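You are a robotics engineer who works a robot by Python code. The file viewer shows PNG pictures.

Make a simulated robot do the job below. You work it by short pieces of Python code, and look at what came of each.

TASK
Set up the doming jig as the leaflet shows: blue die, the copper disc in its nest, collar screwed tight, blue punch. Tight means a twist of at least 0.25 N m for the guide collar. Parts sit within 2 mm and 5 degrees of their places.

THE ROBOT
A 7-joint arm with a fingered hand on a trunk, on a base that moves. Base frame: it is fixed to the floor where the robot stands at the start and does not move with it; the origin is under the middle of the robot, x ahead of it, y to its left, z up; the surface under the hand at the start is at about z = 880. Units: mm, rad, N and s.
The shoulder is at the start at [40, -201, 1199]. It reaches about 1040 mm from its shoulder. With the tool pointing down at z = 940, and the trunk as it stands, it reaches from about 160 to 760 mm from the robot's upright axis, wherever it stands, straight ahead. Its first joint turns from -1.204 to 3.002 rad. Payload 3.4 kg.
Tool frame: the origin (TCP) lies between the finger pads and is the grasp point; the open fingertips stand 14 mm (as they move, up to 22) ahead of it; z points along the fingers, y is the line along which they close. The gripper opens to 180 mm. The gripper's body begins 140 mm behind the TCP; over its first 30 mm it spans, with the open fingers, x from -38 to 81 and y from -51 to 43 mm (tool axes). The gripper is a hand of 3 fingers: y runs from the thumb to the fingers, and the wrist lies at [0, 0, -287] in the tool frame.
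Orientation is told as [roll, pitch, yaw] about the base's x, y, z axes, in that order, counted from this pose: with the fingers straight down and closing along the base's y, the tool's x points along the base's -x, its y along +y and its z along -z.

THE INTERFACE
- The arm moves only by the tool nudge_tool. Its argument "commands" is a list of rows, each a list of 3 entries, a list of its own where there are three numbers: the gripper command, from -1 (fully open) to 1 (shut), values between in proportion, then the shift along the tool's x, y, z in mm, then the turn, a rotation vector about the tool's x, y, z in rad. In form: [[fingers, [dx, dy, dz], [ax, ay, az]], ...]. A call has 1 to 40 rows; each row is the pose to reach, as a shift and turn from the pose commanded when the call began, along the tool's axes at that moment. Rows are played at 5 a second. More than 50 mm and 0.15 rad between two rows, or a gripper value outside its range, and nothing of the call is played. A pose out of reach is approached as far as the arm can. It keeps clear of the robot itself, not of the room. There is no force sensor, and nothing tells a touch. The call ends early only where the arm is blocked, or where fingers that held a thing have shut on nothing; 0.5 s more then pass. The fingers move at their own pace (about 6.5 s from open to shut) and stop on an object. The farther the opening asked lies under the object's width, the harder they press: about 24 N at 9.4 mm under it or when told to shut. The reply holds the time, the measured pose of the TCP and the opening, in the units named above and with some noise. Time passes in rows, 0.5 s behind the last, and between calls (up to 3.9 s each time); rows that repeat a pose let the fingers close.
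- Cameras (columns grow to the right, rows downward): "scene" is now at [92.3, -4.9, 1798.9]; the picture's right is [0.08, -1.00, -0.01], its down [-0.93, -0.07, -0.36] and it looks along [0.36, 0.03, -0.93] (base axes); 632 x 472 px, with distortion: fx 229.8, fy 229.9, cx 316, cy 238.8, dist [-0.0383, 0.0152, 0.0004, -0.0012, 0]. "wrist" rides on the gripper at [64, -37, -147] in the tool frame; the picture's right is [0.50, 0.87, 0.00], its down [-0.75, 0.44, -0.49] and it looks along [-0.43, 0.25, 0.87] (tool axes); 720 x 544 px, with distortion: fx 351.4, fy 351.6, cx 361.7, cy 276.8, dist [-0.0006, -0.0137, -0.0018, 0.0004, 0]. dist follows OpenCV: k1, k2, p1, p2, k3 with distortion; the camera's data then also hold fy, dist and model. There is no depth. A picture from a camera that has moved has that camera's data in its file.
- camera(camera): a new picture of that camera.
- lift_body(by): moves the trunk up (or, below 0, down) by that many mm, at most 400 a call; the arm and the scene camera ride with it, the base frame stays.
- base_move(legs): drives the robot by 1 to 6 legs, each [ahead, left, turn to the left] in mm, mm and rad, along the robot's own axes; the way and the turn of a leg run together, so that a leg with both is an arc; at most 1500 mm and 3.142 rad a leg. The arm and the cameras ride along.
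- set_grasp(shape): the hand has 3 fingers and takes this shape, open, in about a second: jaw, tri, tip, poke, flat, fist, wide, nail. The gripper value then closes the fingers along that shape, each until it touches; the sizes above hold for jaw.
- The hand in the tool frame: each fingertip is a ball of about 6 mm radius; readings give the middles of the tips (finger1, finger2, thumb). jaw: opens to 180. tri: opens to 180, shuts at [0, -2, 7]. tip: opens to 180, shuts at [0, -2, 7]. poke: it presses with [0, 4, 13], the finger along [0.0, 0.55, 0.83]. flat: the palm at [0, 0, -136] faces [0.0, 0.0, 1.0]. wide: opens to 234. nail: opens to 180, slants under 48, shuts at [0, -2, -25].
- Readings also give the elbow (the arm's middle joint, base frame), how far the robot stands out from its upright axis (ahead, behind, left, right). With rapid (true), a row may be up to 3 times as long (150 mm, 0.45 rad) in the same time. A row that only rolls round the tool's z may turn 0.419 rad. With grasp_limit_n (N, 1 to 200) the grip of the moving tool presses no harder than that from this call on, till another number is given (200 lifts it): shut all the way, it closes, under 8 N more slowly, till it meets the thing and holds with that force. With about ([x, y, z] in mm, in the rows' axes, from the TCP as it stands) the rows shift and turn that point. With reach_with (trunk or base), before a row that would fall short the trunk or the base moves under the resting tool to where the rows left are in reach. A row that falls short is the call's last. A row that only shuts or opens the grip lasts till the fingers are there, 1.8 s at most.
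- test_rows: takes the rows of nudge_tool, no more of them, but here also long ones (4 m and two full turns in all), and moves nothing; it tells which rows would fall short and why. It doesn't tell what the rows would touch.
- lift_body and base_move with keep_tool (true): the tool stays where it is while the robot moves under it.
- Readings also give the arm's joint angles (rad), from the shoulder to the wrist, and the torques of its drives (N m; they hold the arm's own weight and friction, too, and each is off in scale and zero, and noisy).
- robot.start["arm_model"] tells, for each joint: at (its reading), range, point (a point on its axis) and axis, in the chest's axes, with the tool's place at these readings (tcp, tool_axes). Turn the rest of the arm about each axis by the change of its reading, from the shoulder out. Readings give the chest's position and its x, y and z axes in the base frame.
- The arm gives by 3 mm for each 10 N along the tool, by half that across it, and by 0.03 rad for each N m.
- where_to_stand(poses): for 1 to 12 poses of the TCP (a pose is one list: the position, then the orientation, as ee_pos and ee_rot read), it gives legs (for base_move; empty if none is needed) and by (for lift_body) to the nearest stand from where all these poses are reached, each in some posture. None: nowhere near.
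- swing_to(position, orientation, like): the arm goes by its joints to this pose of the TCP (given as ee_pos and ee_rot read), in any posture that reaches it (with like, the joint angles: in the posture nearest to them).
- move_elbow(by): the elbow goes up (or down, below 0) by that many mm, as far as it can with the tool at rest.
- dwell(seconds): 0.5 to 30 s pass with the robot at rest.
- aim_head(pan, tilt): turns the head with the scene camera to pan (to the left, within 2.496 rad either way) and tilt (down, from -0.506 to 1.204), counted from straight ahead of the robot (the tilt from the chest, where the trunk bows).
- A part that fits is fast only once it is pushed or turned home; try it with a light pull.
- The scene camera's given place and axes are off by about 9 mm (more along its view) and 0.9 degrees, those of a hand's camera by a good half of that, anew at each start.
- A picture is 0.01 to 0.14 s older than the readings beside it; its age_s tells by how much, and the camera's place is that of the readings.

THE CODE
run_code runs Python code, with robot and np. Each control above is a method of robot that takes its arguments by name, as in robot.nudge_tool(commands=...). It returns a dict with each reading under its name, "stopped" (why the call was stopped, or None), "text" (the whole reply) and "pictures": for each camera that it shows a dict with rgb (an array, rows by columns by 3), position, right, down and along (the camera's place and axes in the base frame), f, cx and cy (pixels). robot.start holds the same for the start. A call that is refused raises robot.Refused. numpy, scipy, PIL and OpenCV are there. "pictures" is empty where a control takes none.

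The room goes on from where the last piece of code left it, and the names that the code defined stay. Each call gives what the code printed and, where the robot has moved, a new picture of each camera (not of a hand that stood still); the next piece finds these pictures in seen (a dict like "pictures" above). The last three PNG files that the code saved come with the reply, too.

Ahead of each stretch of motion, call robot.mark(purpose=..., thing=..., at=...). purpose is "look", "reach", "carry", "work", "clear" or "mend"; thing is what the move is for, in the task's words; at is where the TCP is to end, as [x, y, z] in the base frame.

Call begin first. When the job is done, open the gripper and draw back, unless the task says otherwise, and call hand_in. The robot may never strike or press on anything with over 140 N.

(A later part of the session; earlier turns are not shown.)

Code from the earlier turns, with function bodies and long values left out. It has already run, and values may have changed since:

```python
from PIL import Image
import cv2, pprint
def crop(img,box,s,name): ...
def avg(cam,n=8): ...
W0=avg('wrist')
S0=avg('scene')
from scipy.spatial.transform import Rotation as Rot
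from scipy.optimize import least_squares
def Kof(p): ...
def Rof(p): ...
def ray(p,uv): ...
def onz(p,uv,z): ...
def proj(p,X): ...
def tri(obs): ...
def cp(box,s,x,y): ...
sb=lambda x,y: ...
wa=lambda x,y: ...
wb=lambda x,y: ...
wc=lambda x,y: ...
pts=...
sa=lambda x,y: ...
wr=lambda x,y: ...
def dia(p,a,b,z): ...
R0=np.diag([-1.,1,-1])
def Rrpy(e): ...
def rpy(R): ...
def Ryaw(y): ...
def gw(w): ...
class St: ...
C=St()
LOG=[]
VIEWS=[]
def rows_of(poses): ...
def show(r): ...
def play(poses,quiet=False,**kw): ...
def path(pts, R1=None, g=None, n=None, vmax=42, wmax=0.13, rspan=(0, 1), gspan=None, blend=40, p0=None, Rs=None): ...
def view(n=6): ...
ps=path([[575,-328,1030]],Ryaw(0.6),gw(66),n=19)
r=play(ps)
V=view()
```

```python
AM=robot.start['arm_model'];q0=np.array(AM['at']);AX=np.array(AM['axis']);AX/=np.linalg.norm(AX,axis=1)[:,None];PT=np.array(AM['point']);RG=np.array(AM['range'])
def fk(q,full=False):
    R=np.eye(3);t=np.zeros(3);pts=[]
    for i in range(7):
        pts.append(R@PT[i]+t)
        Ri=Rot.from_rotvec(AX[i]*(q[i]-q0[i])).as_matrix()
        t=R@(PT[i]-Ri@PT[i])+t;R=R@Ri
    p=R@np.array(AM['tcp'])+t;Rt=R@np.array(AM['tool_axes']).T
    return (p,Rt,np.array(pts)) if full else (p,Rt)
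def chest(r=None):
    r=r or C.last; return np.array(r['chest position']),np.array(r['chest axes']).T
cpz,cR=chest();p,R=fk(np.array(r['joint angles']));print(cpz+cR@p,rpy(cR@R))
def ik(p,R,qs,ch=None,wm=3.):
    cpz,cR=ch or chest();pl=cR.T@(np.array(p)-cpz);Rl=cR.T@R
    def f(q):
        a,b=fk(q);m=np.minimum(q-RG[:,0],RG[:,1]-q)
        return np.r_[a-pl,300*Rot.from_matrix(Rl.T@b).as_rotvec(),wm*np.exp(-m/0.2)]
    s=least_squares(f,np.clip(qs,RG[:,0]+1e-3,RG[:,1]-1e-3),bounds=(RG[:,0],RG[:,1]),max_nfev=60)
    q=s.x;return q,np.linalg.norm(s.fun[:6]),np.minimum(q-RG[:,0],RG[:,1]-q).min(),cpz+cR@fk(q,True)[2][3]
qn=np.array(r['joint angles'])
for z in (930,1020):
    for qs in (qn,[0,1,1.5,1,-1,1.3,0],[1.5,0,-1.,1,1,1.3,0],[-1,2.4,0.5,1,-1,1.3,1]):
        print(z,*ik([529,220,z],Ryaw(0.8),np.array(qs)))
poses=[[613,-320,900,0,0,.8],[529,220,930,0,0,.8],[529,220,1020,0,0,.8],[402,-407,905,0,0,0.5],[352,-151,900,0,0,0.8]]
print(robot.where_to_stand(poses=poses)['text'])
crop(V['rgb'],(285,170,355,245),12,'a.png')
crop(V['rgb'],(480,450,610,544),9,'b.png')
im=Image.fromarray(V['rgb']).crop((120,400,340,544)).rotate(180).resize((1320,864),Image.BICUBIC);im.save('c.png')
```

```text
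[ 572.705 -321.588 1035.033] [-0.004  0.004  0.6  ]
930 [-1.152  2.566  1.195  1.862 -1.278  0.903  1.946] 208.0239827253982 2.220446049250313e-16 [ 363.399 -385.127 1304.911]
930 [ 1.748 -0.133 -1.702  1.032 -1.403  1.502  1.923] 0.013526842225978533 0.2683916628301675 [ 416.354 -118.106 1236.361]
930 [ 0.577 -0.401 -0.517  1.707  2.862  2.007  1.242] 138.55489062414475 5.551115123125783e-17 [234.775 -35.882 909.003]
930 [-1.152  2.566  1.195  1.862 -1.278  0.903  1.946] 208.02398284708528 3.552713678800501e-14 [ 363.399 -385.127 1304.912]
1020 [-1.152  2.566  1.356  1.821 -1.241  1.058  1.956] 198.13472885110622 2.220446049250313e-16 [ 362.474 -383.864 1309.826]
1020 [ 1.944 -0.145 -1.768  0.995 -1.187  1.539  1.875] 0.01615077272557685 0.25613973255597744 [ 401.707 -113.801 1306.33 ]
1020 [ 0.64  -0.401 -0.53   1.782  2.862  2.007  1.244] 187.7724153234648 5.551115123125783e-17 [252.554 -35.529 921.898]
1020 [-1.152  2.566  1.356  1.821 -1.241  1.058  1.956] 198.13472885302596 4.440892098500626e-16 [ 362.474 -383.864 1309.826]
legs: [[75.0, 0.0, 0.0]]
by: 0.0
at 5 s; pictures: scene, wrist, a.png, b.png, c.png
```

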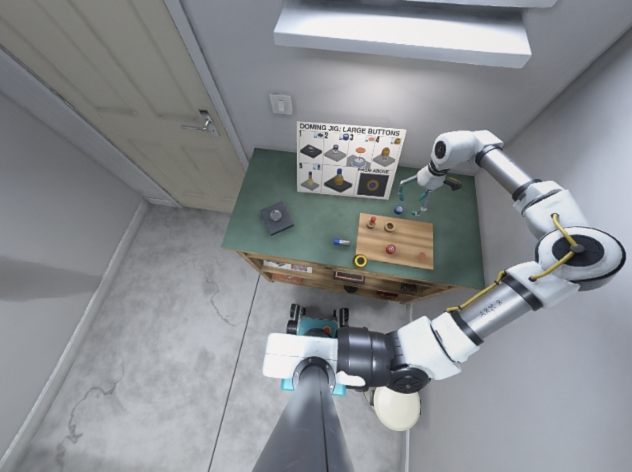

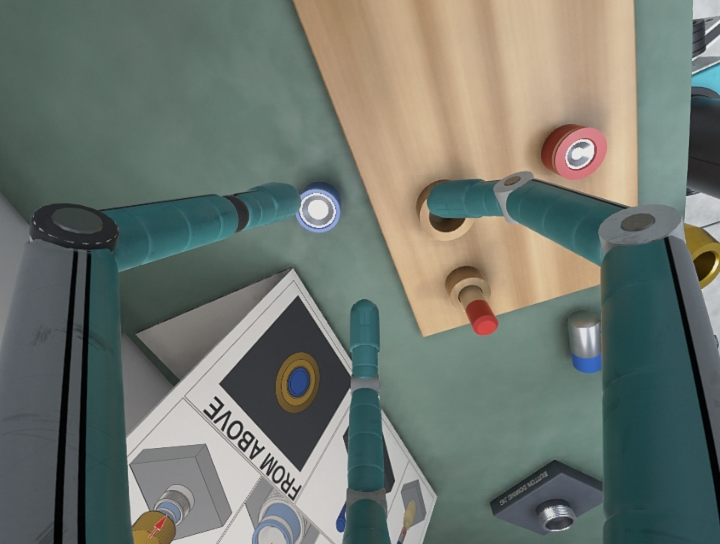

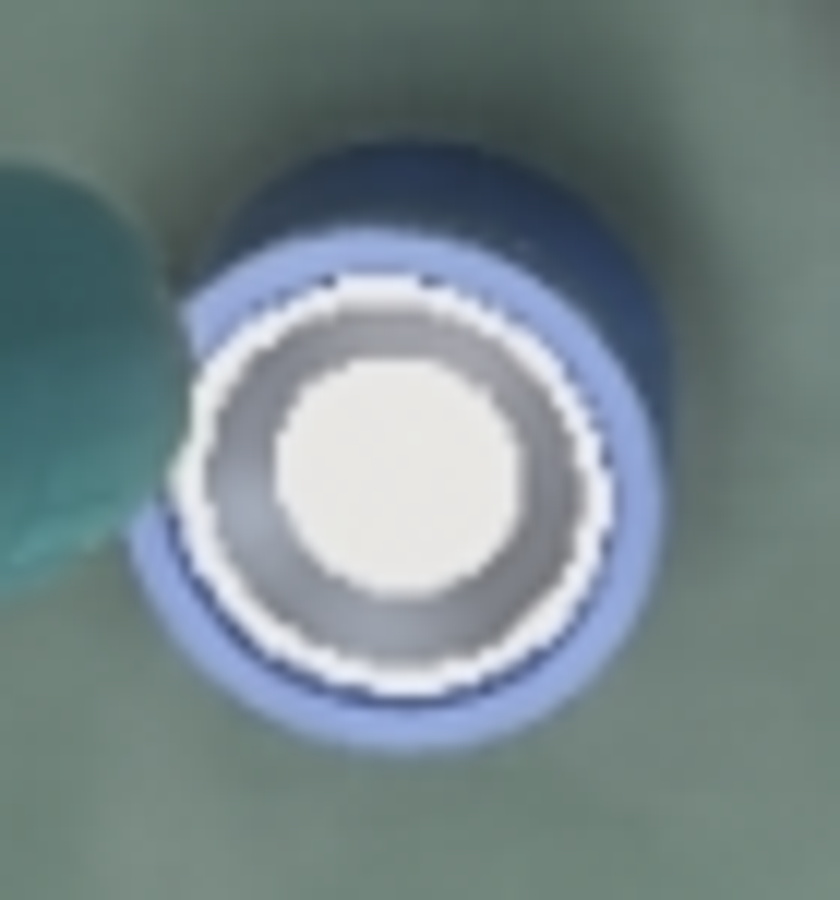

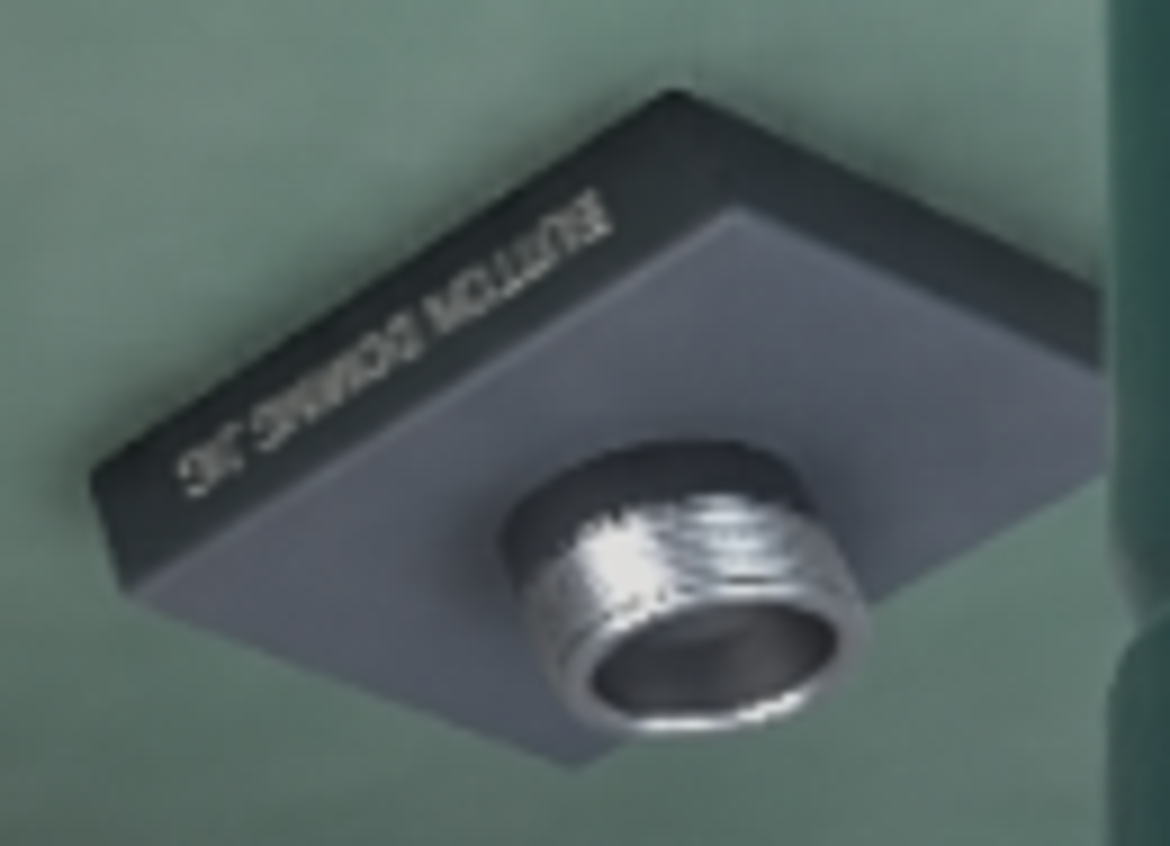

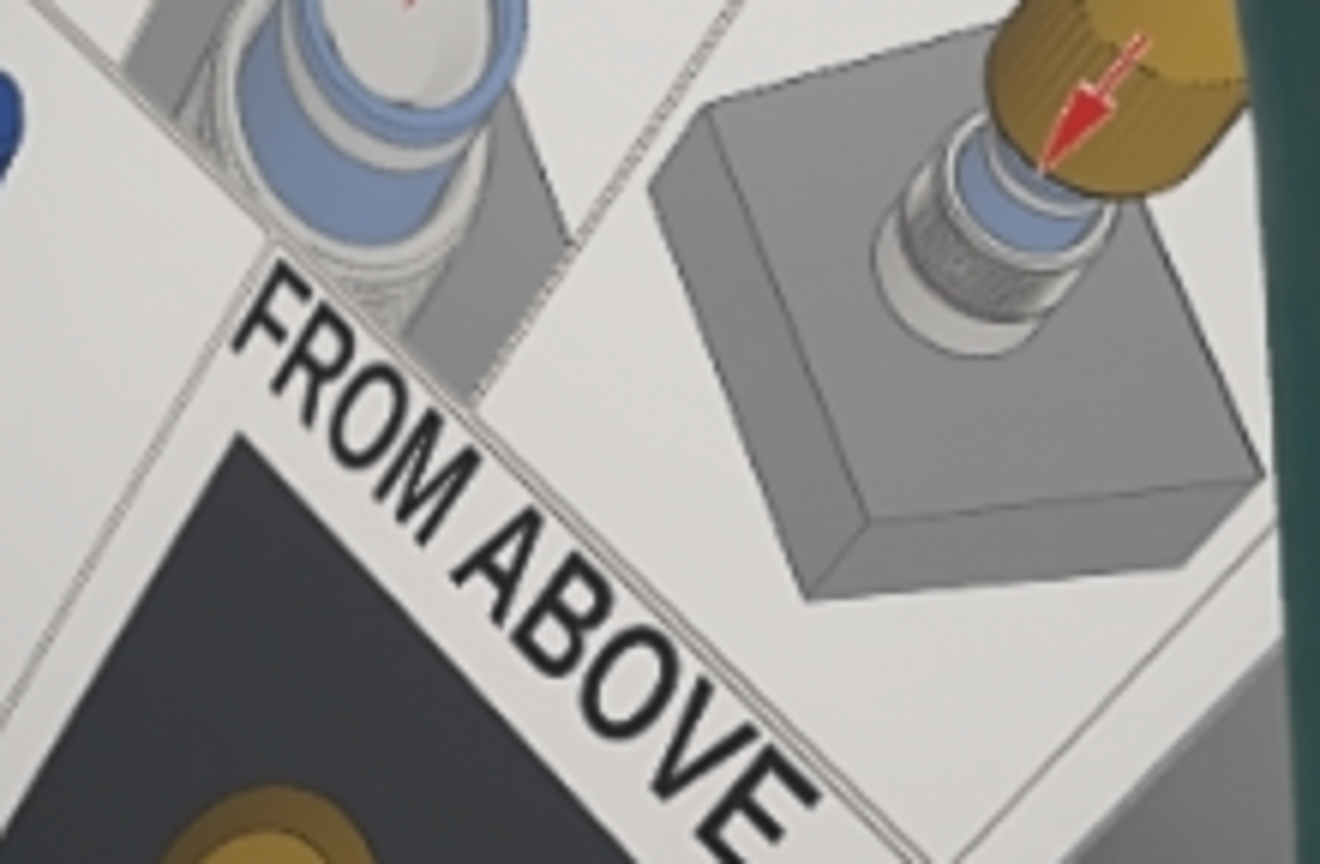

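```python
for p in VIEWS:
    Rt=Rrpy(p['ee_rot']);print(Rt.T@(p['position']-p['ee_pos']));print(np.round(Rt.T@Rof(p),4).tolist())
def sheet(items,name,h=14,s=10,cols=5):
    # items: (view, uv, label): enlarged patches with a cross at uv
    W=2*h*s;n=len(items);out=np.zeros((W*((n+cols-1)//cols),W*cols,3),np.uint8)
    for i,(p,uv,l) in enumerate(items):
        M=np.array([[s,0,W/2-0.5-s*uv[0]],[0,s,W/2-0.5-s*uv[1]]],float)
        t=cv2.warpAffine(p['rgb'],M,(W,W),flags=cv2.INTER_CUBIC)
        cv2.drawMarker(t,(W//2,W//2),(255,0,0),cv2.MARKER_CROSS,14,1);cv2.putText(t,l,(3,14),0,0.5,(255,255,0),1)
        out[(i//cols)*W:(i//cols+1)*W,(i%cols)*W:(i%cols+1)*W]=t
    Image.fromarray(out).save(name)
V1=VIEWS[1]
b1=lambda x,y:cp((480,450),9,x,y)
OBS={'die':{0:wb(138,943),1:cp((285,170),12,392,492)},'red':{0:wb(620,482),1:(580.5,153.5)},'rp':{0:wb(682,1034),1:(485.5,325)},
'c1':{0:wc(335,243),1:b1(735,205)},'c2':{0:wc(160,698),1:b1(122,595)},'c3':{0:wc(685,688),1:b1(575,772)},'c1b':{0:wc(280,165),1:b1(675,86)},'boss':{0:wc(590,572),1:b1(714,657)},
'bc':{0:wb(680,1075),1:(422.3,336)},'lbr':{0:wr(900,787),1:(292.3,267)},'lbl':{0:wr(97,435),1:(437,496)},'atr':{0:wr(950,467),1:(299,295)},'abr':{0:wr(857,737),1:(299.5,295)}}
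OBS['atr'][1]=(219,383)
sheet([(VIEWS[v],o[v],k+str(v)) for k,o in OBS.items() for v in o],'a.png',h=11,cols=6)
for k,o in OBS.items(): print(k,*tri([(VIEWS[v],o[v]) for v in o]))
```

```text
[  62.484  -35.742 -147.709]
[[0.4984, -0.7546, -0.4269], [0.8669, 0.4339, 0.2453], [0.0001, -0.4923, 0.8704]]
[  64.332  -35.947 -146.872]
[[0.4979, -0.7564, -0.4242], [0.8673, 0.4339, 0.2441], [-0.0006, -0.4894, 0.8721]]
die [ 618.142 -321.058  897.175] [array([-1. , -0.9]), array([0.6, 2.3])]
red [ 420.198 -279.227  913.376] [array([-1.3, -1.3]), array([0.4, 3.2])]
rp [ 528.939 -194.594  955.475] [array([-0.8, -1.6]), array([0.1, 3. ])]
c1 [500.522 141.735 899.076] [array([-0.3, -0.9]), array([-0. ,  1.2])]
c2 [613.325 214.815 895.823] [array([-0.1, -0.6]), array([-0.1,  0.7])]
c3 [555.653 303.625 899.506] [array([-0.2, -0.5]), array([-0. ,  0.6])]
c1b [500.466 141.429 879.758] [array([-0.3, -0.8]), array([-0.,  1.])]
boss [527.818 223.397 921.17 ] [array([-0.2, -0.7]), array([-0. ,  0.9])]
bc [ 588.938 -147.429  883.598] [array([-0.5, -1.1]), array([-0. ,  1.8])]
lbr [ 671.845 -277.927  880.904] [array([-0.9, -1.1]), array([0.4, 2.4])]
lbl [678.697 152.289 881.49 ] [array([-0.2, -0.8]), array([-0.2,  1. ])]
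atr [ 738.923 -250.604  976.22 ] [array([-0.1, -0.9]), array([-0.5,  1.5])]
abr [ 675.625 -254.569  894.193] [array([-0.5, -0.9]), array([0.1, 1.8])]
at 5 s; pictures: a.png
```

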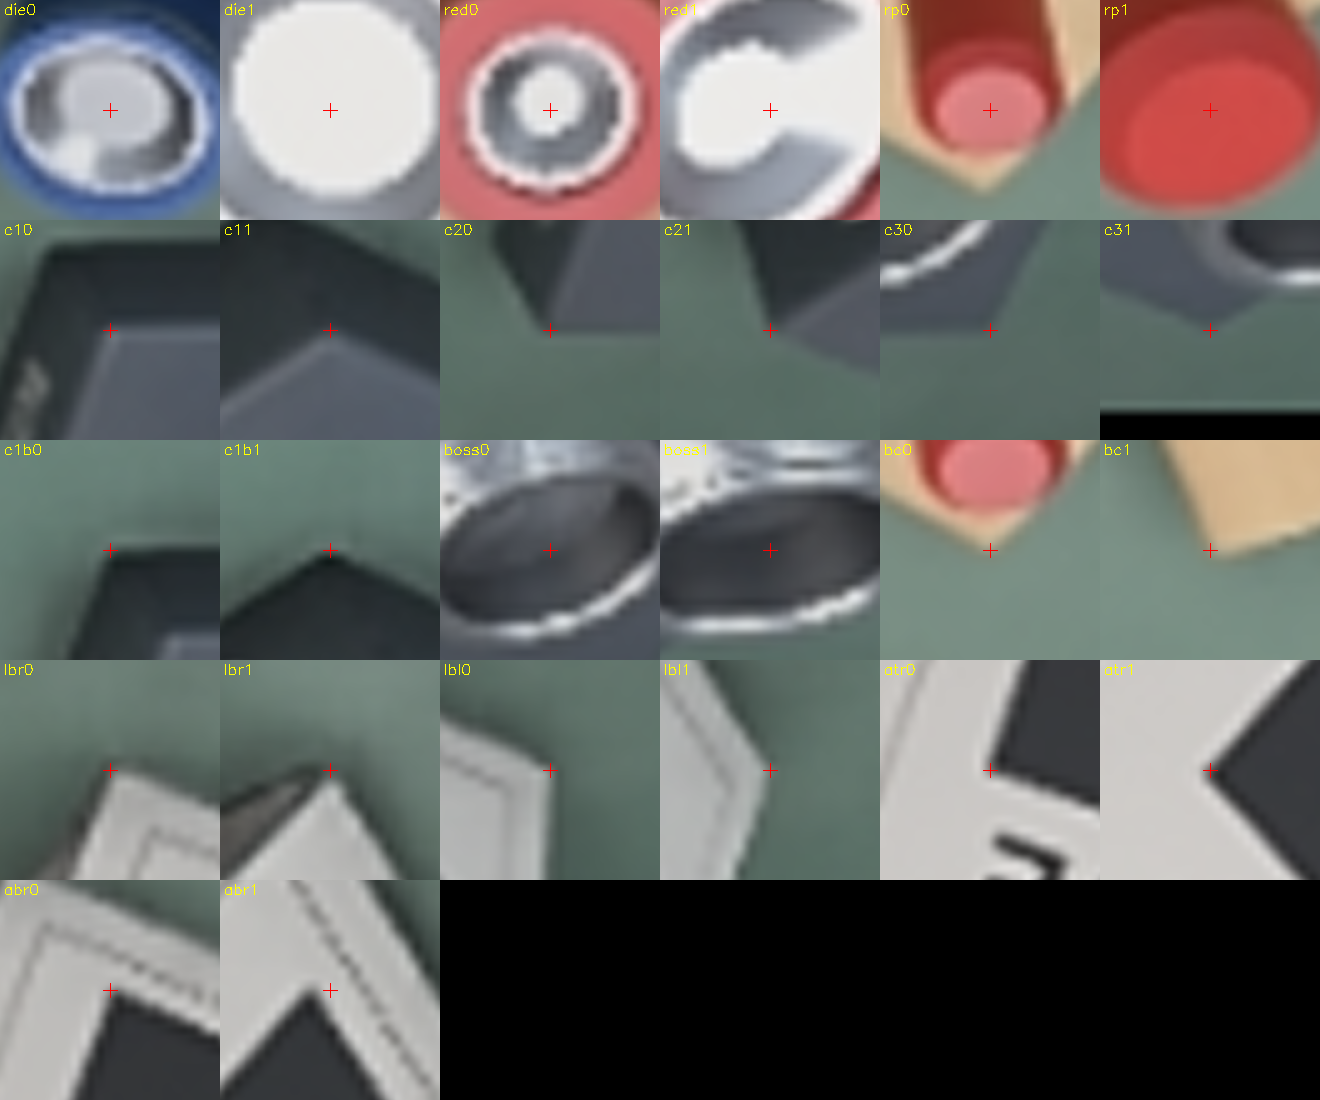

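```python
OBS['rp'][1]=(486.4,327.2);OBS['abr'][1]=(297.8,294.5);OBS['bc'][1]=(422.6,336.9);OBS['c1'][0]=wc(335,240);OBS['abr'][0]=(OBS['abr'][0][0]+0.2,OBS['abr'][0][1]-0.4)
TC=np.array([63.7,-36.8,-147.2])
_r=np.array([0.5,np.sqrt(3)/2,0]);_a=np.array([-0.4255,0.2457,0.871]);_a/=np.linalg.norm(_a);RC=np.array([_r,np.cross(_a,_r),_a]).T
def toolpose(p):
    R=Rof(p)@RC.T;return p['position']-R@TC,R
CAL=np.zeros(6)
def cal(p,c=None):
    c=CAL if c is None else c
    q=dict(p);Rc=Rof(p);q['position']=p['position']+Rc@RC.T@c[:3];Rn=Rc@Rot.from_rotvec(c[3:]).as_matrix()
    q['right'],q['down'],q['along']=Rn.T;return q
def BA(OBS,extra=None,sig=0.35):
    ks=list(OBS);X0=np.array([tri([(VIEWS[v],o) for v,o in OBS[k].items()])[0] for k in ks])
    def f(x):
        c=x[:6];X=x[6:].reshape(-1,3);res=[c[:3]/3.5,c[3:]/0.006];cv={}
        for k,Xi in zip(ks,X):
            for v,o in OBS[k].items():
                if v not in cv: cv[v]=cal(VIEWS[v],c)
                res.append((proj(cv[v],Xi)[0]-o)/sig)
        if extra: res.append(extra(c,dict(zip(ks,X))))
        return np.concatenate(res)
    s=least_squares(f,np.r_[np.zeros(6),X0.ravel()],x_scale=np.r_[1,1,1,.003,.003,.003,np.ones(X0.size)],loss='soft_l1')
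    sd=np.sqrt(np.diag(np.linalg.inv(s.jac.T@s.jac)))
    print('cal',s.x[:3],s.x[3:6]*1000,'sd',sd[:3],sd[3:6]*1000,'rms',np.sqrt(np.mean(s.fun[6:]**2))*sig)
    X=dict(zip(ks,s.x[6:].reshape(-1,3)))
    for k,e in zip(ks,sd[6:].reshape(-1,3)): print(' ',k,X[k],e)
    return s.x[:6],X
CAL,X=BA(OBS,lambda c,X:np.array([X['c1'][2]-X['c2'][2],X['c1'][2]-X['c3'][2],X['lbr'][2]-X['lbl'][2]])/0.3)
for p in VIEWS:
    a,b=toolpose(p);print(a,rpy(b))
def tipsimg(p,name,box=(200,120,520,380),s=4):
    a,R=toolpose(p);pc=cal(p);im=np.array(Image.fromarray(p['rgb']).crop(box).resize(((box[2]-box[0])*s,(box[3]-box[1])*s),Image.BICUBIC))
    for t in p['tips']:
        for pp,col in((p,(255,255,0)),(pc,(255,0,0))):
            w=a+R@t;uv=proj(pp,w)[0];d=(w-pp['position'])@pp['along']
            cv2.circle(im,(int((uv[0]+.5-box[0])*s),int((uv[1]+.5-box[1])*s)),int(6*351/d*s),col,1)
    Image.fromarray(im).save(name)
tipsimg(V1,'a.png')
```

```text
cal [-3.893 -1.294 -0.014] [ 0.845 -5.829  1.666] sd [2.671 2.264 3.5  ] [2.661 4.056 5.598] rms 0.126433735437982
  die [ 622.303 -323.551  899.299] [2.377 1.632 4.453]
  red [ 425.646 -280.76   913.124] [2.141 1.058 3.752]
  rp [ 533.924 -197.501  958.263] [1.702 1.113 3.791]
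  c1 [507.381 138.106 898.225] [1.515 1.733 4.053]
  c2 [618.887 205.592 898.131] [1.932 2.219 4.062]
  c3 [563.126 299.439 898.299] [2.333 2.62  4.065]
  c1b [507.491 137.259 879.541] [1.524 1.883 4.085]
  boss [534.914 218.686 920.652] [1.876 2.225 4.081]
  bc [ 593.547 -151.645  886.991] [1.528 1.521 4.134]
  lbr [ 675.213 -281.422  883.794] [2.055 1.898 4.298]
  lbl [683.488 144.146 883.77 ] [1.948 3.08  4.289]
  atr [ 735.459 -257.302  984.12 ] [2.915 2.306 4.407]
  abr [ 681.692 -257.416  893.584] [2.276 1.927 4.662]
[ 364.735 -347.689 1171.293] [ 0.002 -0.    -0.001]
[ 575.042 -326.894 1031.709] [0.001 0.002 0.6  ]
at 5 s; pictures: a.png
```

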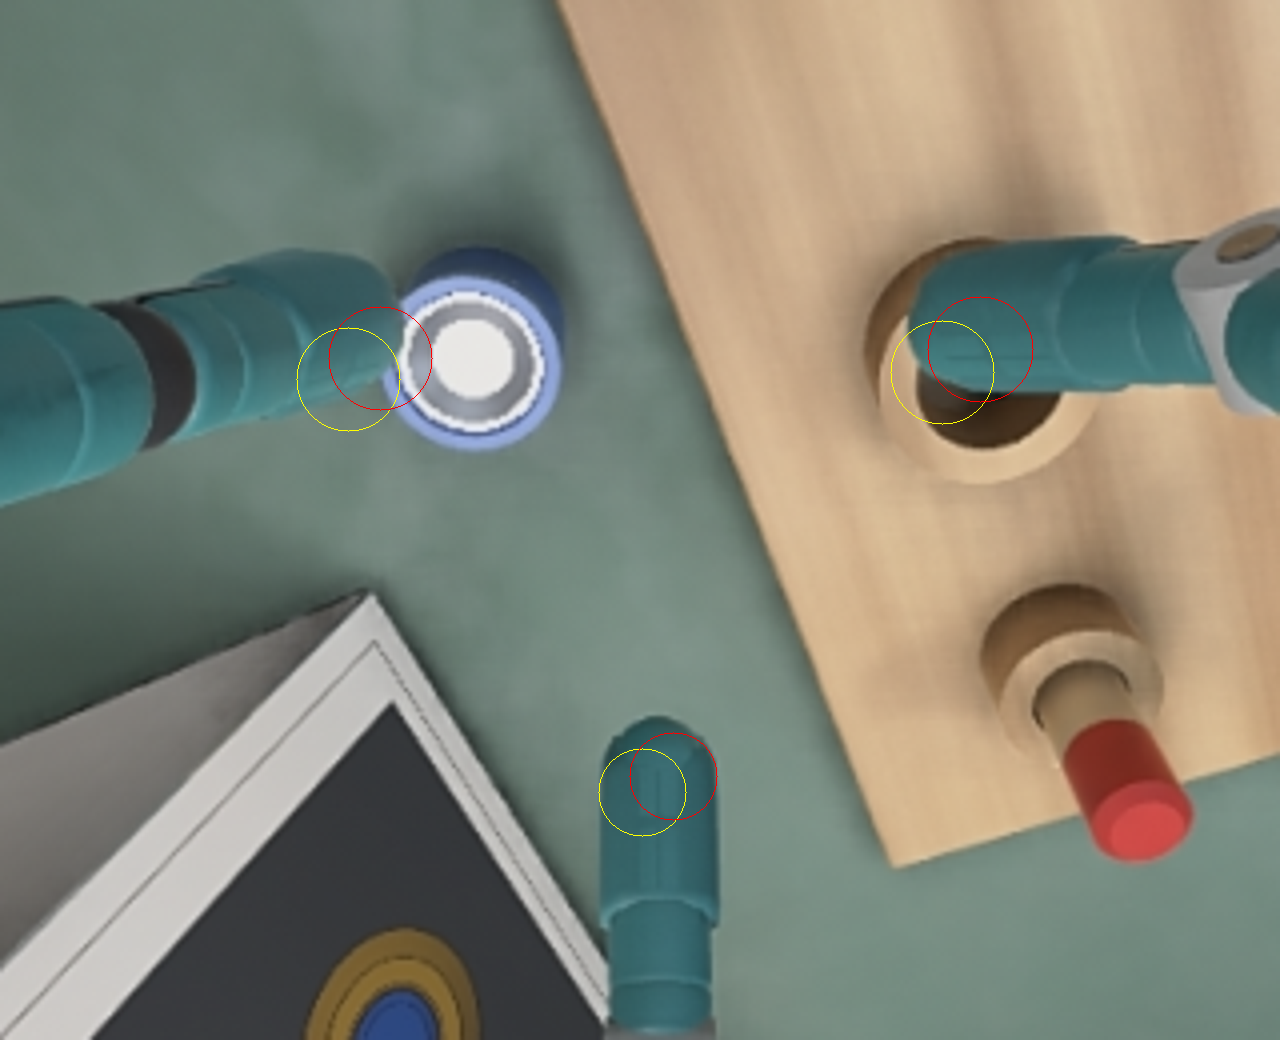

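```python
def chest_at(dx,dy,th,dz=0):
    c,R=chest(robot.start);Z=Rot.from_euler('z',th).as_matrix();return Z@c+np.array([dx,dy,dz]),Z@R
T={'jig':[528,223,925],'jigup':[528,223,1030],'disc':[402,-407,905],'collar':[352,-151,900],'punch':[437,-60,900]}
for st in [(0,200,0),(0,280,0),(0,350,0),(0,150,0.3),(0,220,0.2),(0,280,0.15),(0,0,0.5),(30,300,0.1)]:
    ch=chest_at(*st);print(st)
    for k,t in T.items():
        q,e,m,el=ik(t,Ryaw(0.8),qn,ch);print('   ',k,q.round(2),round(e,1),round(m,2),el.round(0))
for uv in [(224,246),(484,290),(474,176),(254,149)]: print('bench',onz(S0,uv,893))
for uv in [(295,305),(343,308),(283,385),(345,392),(411,300),(408,470)]: print('floor',onz(S0,uv,20))
crop(S0['rgb'],(220,230,460,440),5,'b.png')
```

```text
(0, 200, 0)
    jig [-1.15  2.57  1.15  1.75 -1.29  1.16  1.85] 69.3 0.0 [ 362. -186. 1303.]
    jigup [-1.15  2.57  1.39  1.69 -1.26  1.41  1.85] 60.3 0.0 [ 361. -184. 1311.]
    disc [ 0.17  1.84 -0.44  1.5  -1.27  1.27  0.58] 0.0 0.73 [  60. -376. 1289.]
    collar [-0.15  1.81  0.04  2.16 -1.47  1.29  1.38] 0.0 0.35 [  91. -375. 1282.]
    punch [-0.75  2.18  0.56  2.   -1.31  1.1   1.53] 0.0 0.38 [ 229. -307. 1340.]
(0, 280, 0)
    jig [-1.15  2.57  1.12  1.68 -1.29  1.26  1.77] 16.7 0.0 [ 362. -107. 1302.]
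    jigup [-1.15  2.57  1.38  1.6  -1.28  1.55  1.77] 7.7 0.0 [ 361. -104. 1310.]
    disc [ 0.    1.83 -0.36  1.24 -1.17  1.27  0.34] 0.0 0.73 [  75. -296. 1285.]
    collar [ 0.41  1.81 -0.55  2.03 -1.45  1.3   1.11] 0.0 0.48 [  40. -299. 1278.]
    punch [-0.6   2.03  0.4   1.93 -1.33  1.16  1.32] 0.0 0.54 [ 175. -261. 1322.]
(0, 350, 0)
    jig [-1.03  2.51  0.93  1.69 -1.21  1.2   1.64] 0.1 0.05 [ 339.  -57. 1329.]
    jigup [-0.95  2.48  1.09  1.64 -1.15  1.43  1.62] 0.1 0.09 [ 321.  -66. 1354.]
    disc [-0.33  1.83 -0.15  0.95 -1.03  1.29  0.11] 0.0 0.72 [ 106. -224. 1275.]
    collar [ 0.57  1.86 -0.76  1.89 -1.4   1.27  0.89] 0.0 0.62 [  18. -227. 1287.]
    punch [-0.46  1.91  0.27  1.84 -1.35  1.23  1.13] 0.0 0.66 [ 134. -212. 1300.]
(0, 150, 0.3)
    jig [-1.12  2.57  1.07  1.66 -1.27  1.27  2.03] 0.3 0.0 [ 458. -114. 1310.]
    jigup [-1.01  2.55  1.17  1.62 -1.17  1.45  1.99] 0.1 0.01 [ 442. -123. 1347.]
    disc [ 1.26  2.1  -1.44  1.71 -1.41  1.35  0.68] 0.0 0.46 [  52. -409. 1264.]
    collar [-0.87  1.16  1.07  2.36 -1.68  1.8   1.49] 0.0 0.16 [ 115. -406. 1111.]
    punch [-0.34  1.84  0.23  2.18 -1.47  1.28  1.75] 0.0 0.33 [ 275. -362. 1286.]
(0, 220, 0.2)
    jig [-1.06  2.55  0.98  1.71 -1.23  1.21  1.91] 0.2 0.02 [ 420.  -98. 1326.]
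    jigup [-0.98  2.51  1.14  1.66 -1.16  1.44  1.88] 0.1 0.05 [ 404. -110. 1352.]
    disc [ 1.    1.97 -1.27  1.49 -1.3   1.3   0.49] 0.0 0.59 [  61. -347. 1279.]
    collar [-0.87  1.17  1.08  2.22 -1.7   1.79  1.26] 0.0 0.21 [  62. -345. 1112.]
    punch [-0.26  1.83  0.13  2.09 -1.45  1.28  1.53] 0.0 0.42 [ 214. -321. 1285.]
(0, 280, 0.15)
    jig [-1.01  2.48  0.91  1.74 -1.22  1.19  1.81] 0.1 0.08 [ 389.  -83. 1334.]
    jigup [-0.92  2.45  1.07  1.7  -1.15  1.42  1.78] 0.1 0.12 [ 371.  -95. 1357.]
    disc [ 0.73  1.9  -1.09  1.28 -1.19  1.27  0.32] 0.0 0.67 [  78. -289. 1285.]
    collar [ 1.05  1.95 -1.19  2.09 -1.47  1.32  1.09] 0.0 0.42 [  35. -290. 1273.]
    punch [-0.08  1.82 -0.06  2.01 -1.43  1.28  1.35] 0.0 0.5 [ 170. -275. 1286.]
(0, 0, 0.5)
    jig [-1.15  2.57  1.1   1.59 -1.26  1.23  2.17] 31.4 0.0 [ 503. -166. 1302.]
    jigup [-1.15  2.57  1.35  1.51 -1.27  1.51  2.17] 22.7 0.0 [ 501. -164. 1309.]
    disc [ 1.47  2.31 -1.54  2.1  -1.52  1.43  1.05] 0.0 0.25 [  73. -537. 1239.]
    collar [-0.78  1.4   0.85  2.51 -1.62  1.66  2.09] 4.2 0.0 [ 301. -502. 1156.]
    punch [-0.61  2.03  0.48  2.24 -1.43  1.16  2.17] 0.0 0.27 [ 414. -389. 1324.]
(30, 300, 0.1)
    jig [-0.99  2.47  0.92  1.83 -1.24  1.18  1.83] 0.1 0.09 [ 397.  -85. 1337.]
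    jigup [-0.91  2.43  1.08  1.78 -1.15  1.41  1.8 ] 0.0 0.13 [ 377.  -98. 1360.]
    disc [ 0.69  1.89 -1.06  1.27 -1.18  1.27  0.26] 0.0 0.67 [  84. -273. 1285.]
    collar [ 1.09  1.97 -1.23  2.1  -1.48  1.32  1.02] 0.0 0.41 [  26. -270. 1272.]
    punch [ 0.02  1.82 -0.16  2.05 -1.44  1.28  1.31] 0.0 0.47 [ 162. -265. 1286.]
bench [379.256 411.133 893.   ]
bench [ 277.523 -650.921  893.   ]
bench [ 823.547 -704.132  893.   ]
bench [900.671 377.713 893.   ]
floor [236.157 174.036  20.   ]
floor [ 242.667 -185.277   20.   ]
floor [-290.902  196.366   20.   ]
floor [-298.473 -221.407   20.   ]
floor [ 339.164 -697.636   20.   ]
floor [-677.242 -619.171   20.   ]
at 5 s; pictures: b.png
```

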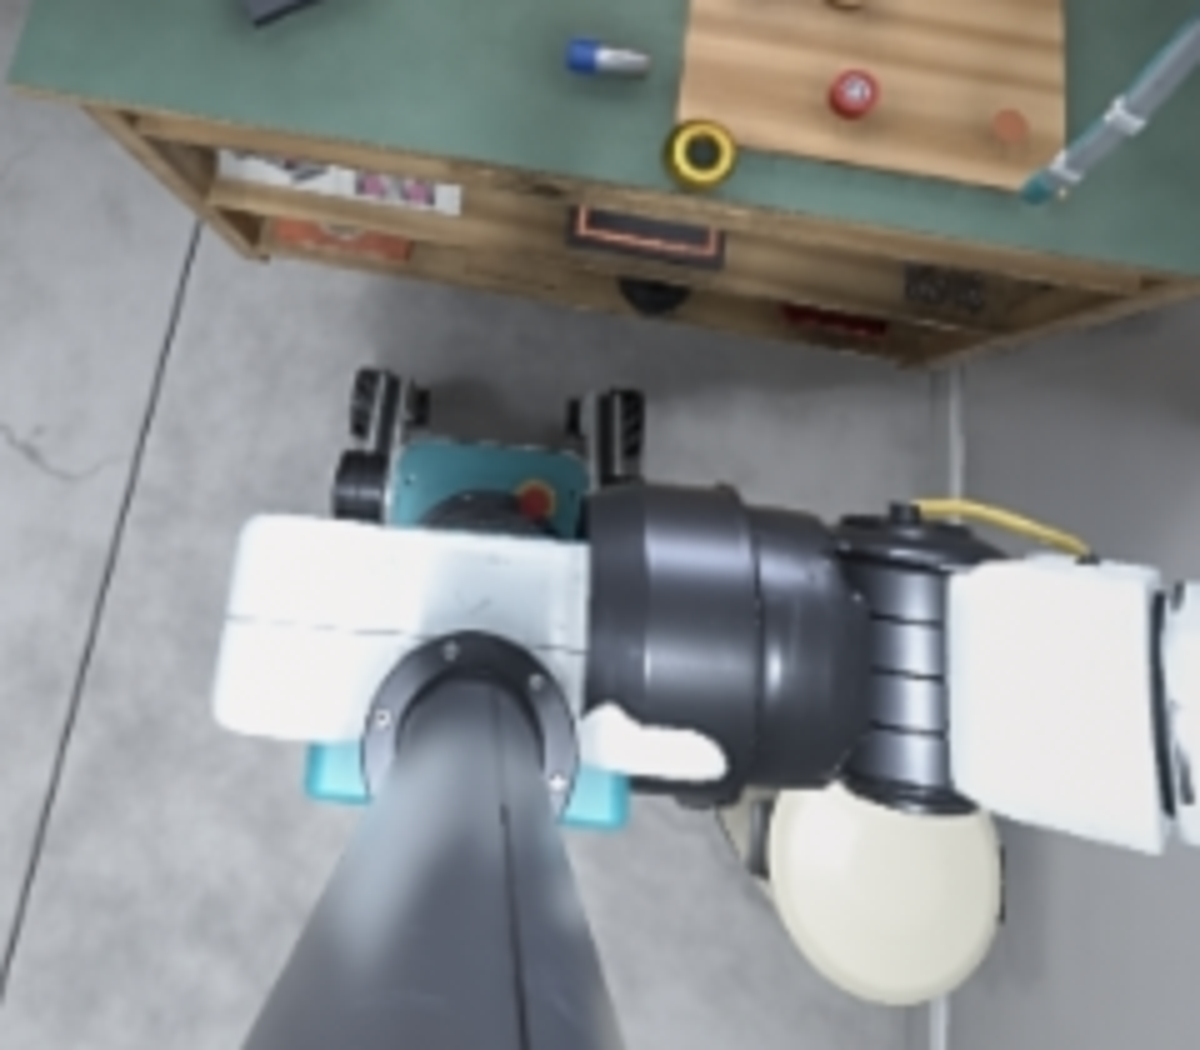

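```python
r=play(path([[620,-324,965],[620,-324,933]],Ryaw(1.0),n=9)); V=view()
a,b=toolpose(V);print(a,rpy(b))
tipsimg(V,'a.png')
```

```text
t 7.4 pos [620.4, -323.0, 935.0] rot [0.003, 0.0, 0.998] w 65.2 stopped None
  tips [[34.2, 18.9, 6.9], [-34.0, 18.6, 7.1], [-0.4, -39.5, 6.9]]
  q [-0.899, 2.428, 0.548, 1.335, -0.951, 1.168, 0.827] tau [21.41, 6.61, 7.42, -3.29, 0.39, -0.14, 0.0]
  elbow [306.0, -439.6, 1347.2] chest [23.6, -6.2, 1200.6] out [694.0, 257.0, 238.0, 529.0]
  cmd [ 620. -324.  933.] [0. 0. 1.]
view 2
[ 620.507 -323.614  934.441] [0.004 0.    0.999]
at 7 s; pictures: scene, wrist, a.png
```

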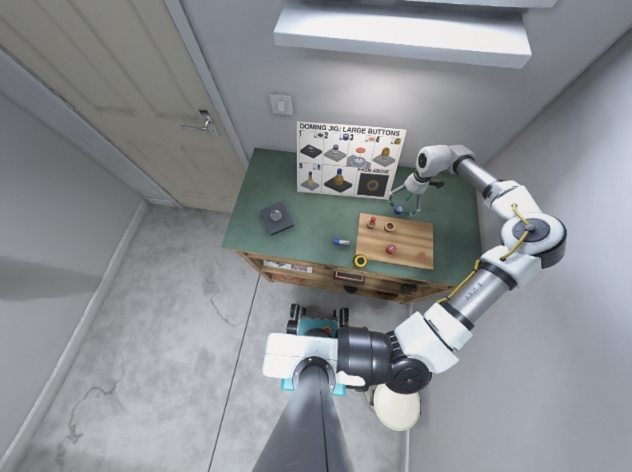

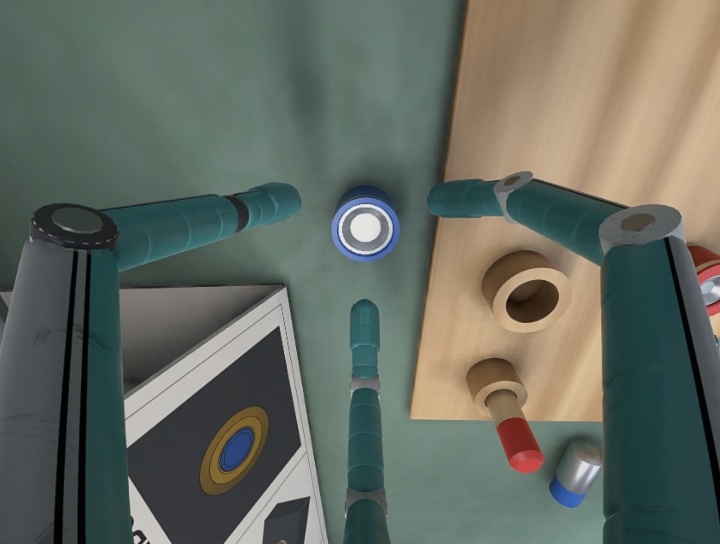

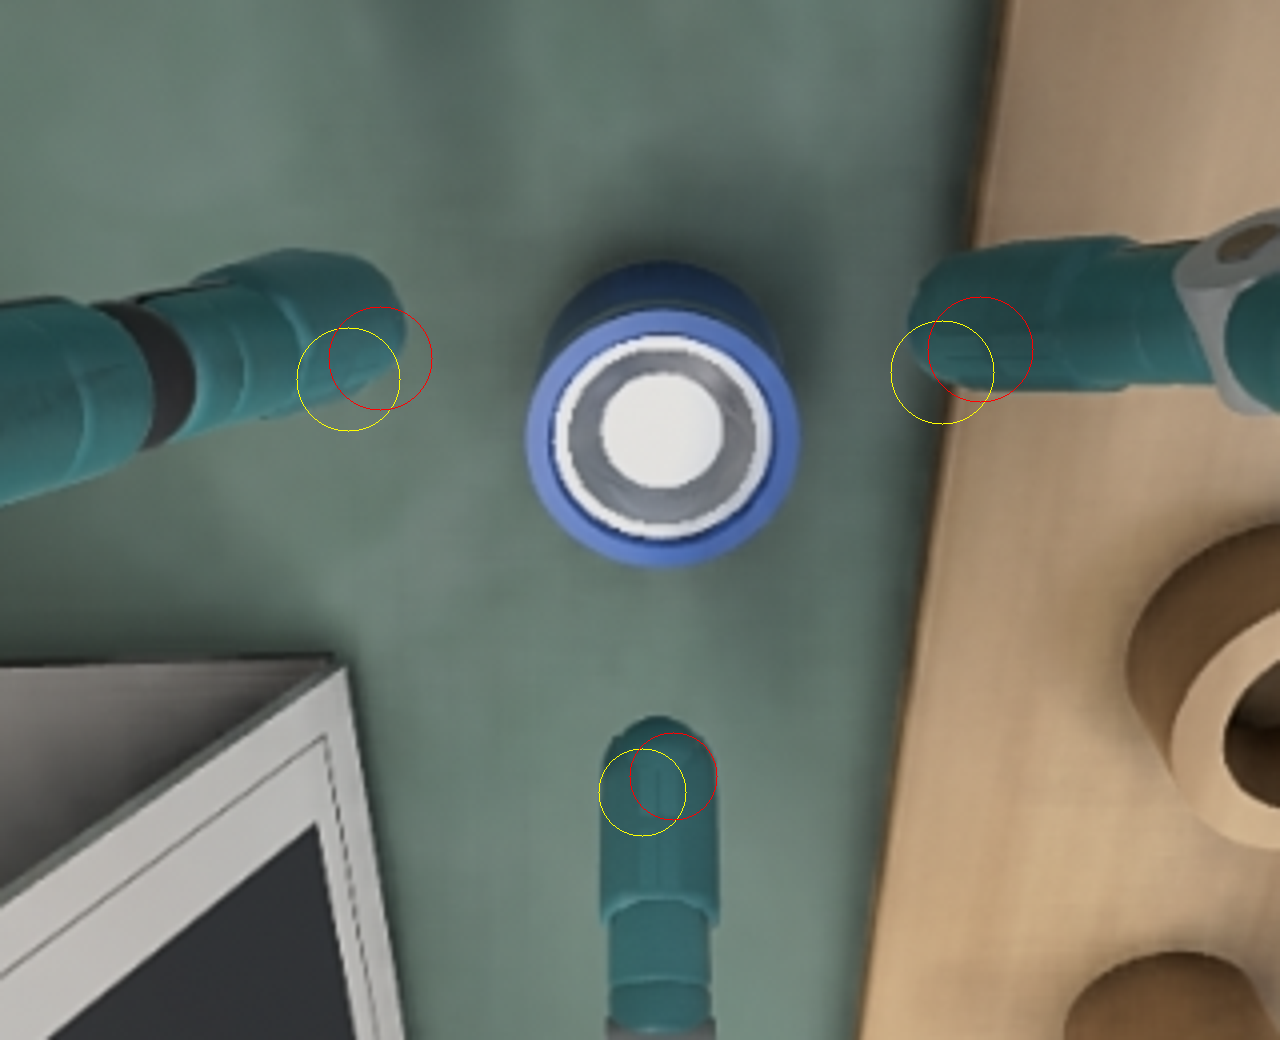

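```python
from scipy.ndimage import map_coordinates, gaussian_filter1d
V2=VIEWS[2]
t2=lambda x,y:cp((200,120),4,x,y)
OBS['die'][2]=t2(664,438);OBS['lbr'][2]=t2(346,664);OBS['abr'][2]=t2(317,821);OBS['bc'][2]=(410.7,418.3);OBS['rp'][2]=(526.3,460.7)
sheet([(VIEWS[v],o[v],k+str(v)) for k,o in OBS.items() for v in o if 2 in o],'a.png',h=20,s=6,cols=6)
crop(V2['rgb'],(320,175,410,270),11,'b.png')
crop(V2['rgb'],(455,340,615,520),6,'c.png')
```

```text
at 7 s; pictures: a.png, b.png, c.png
```

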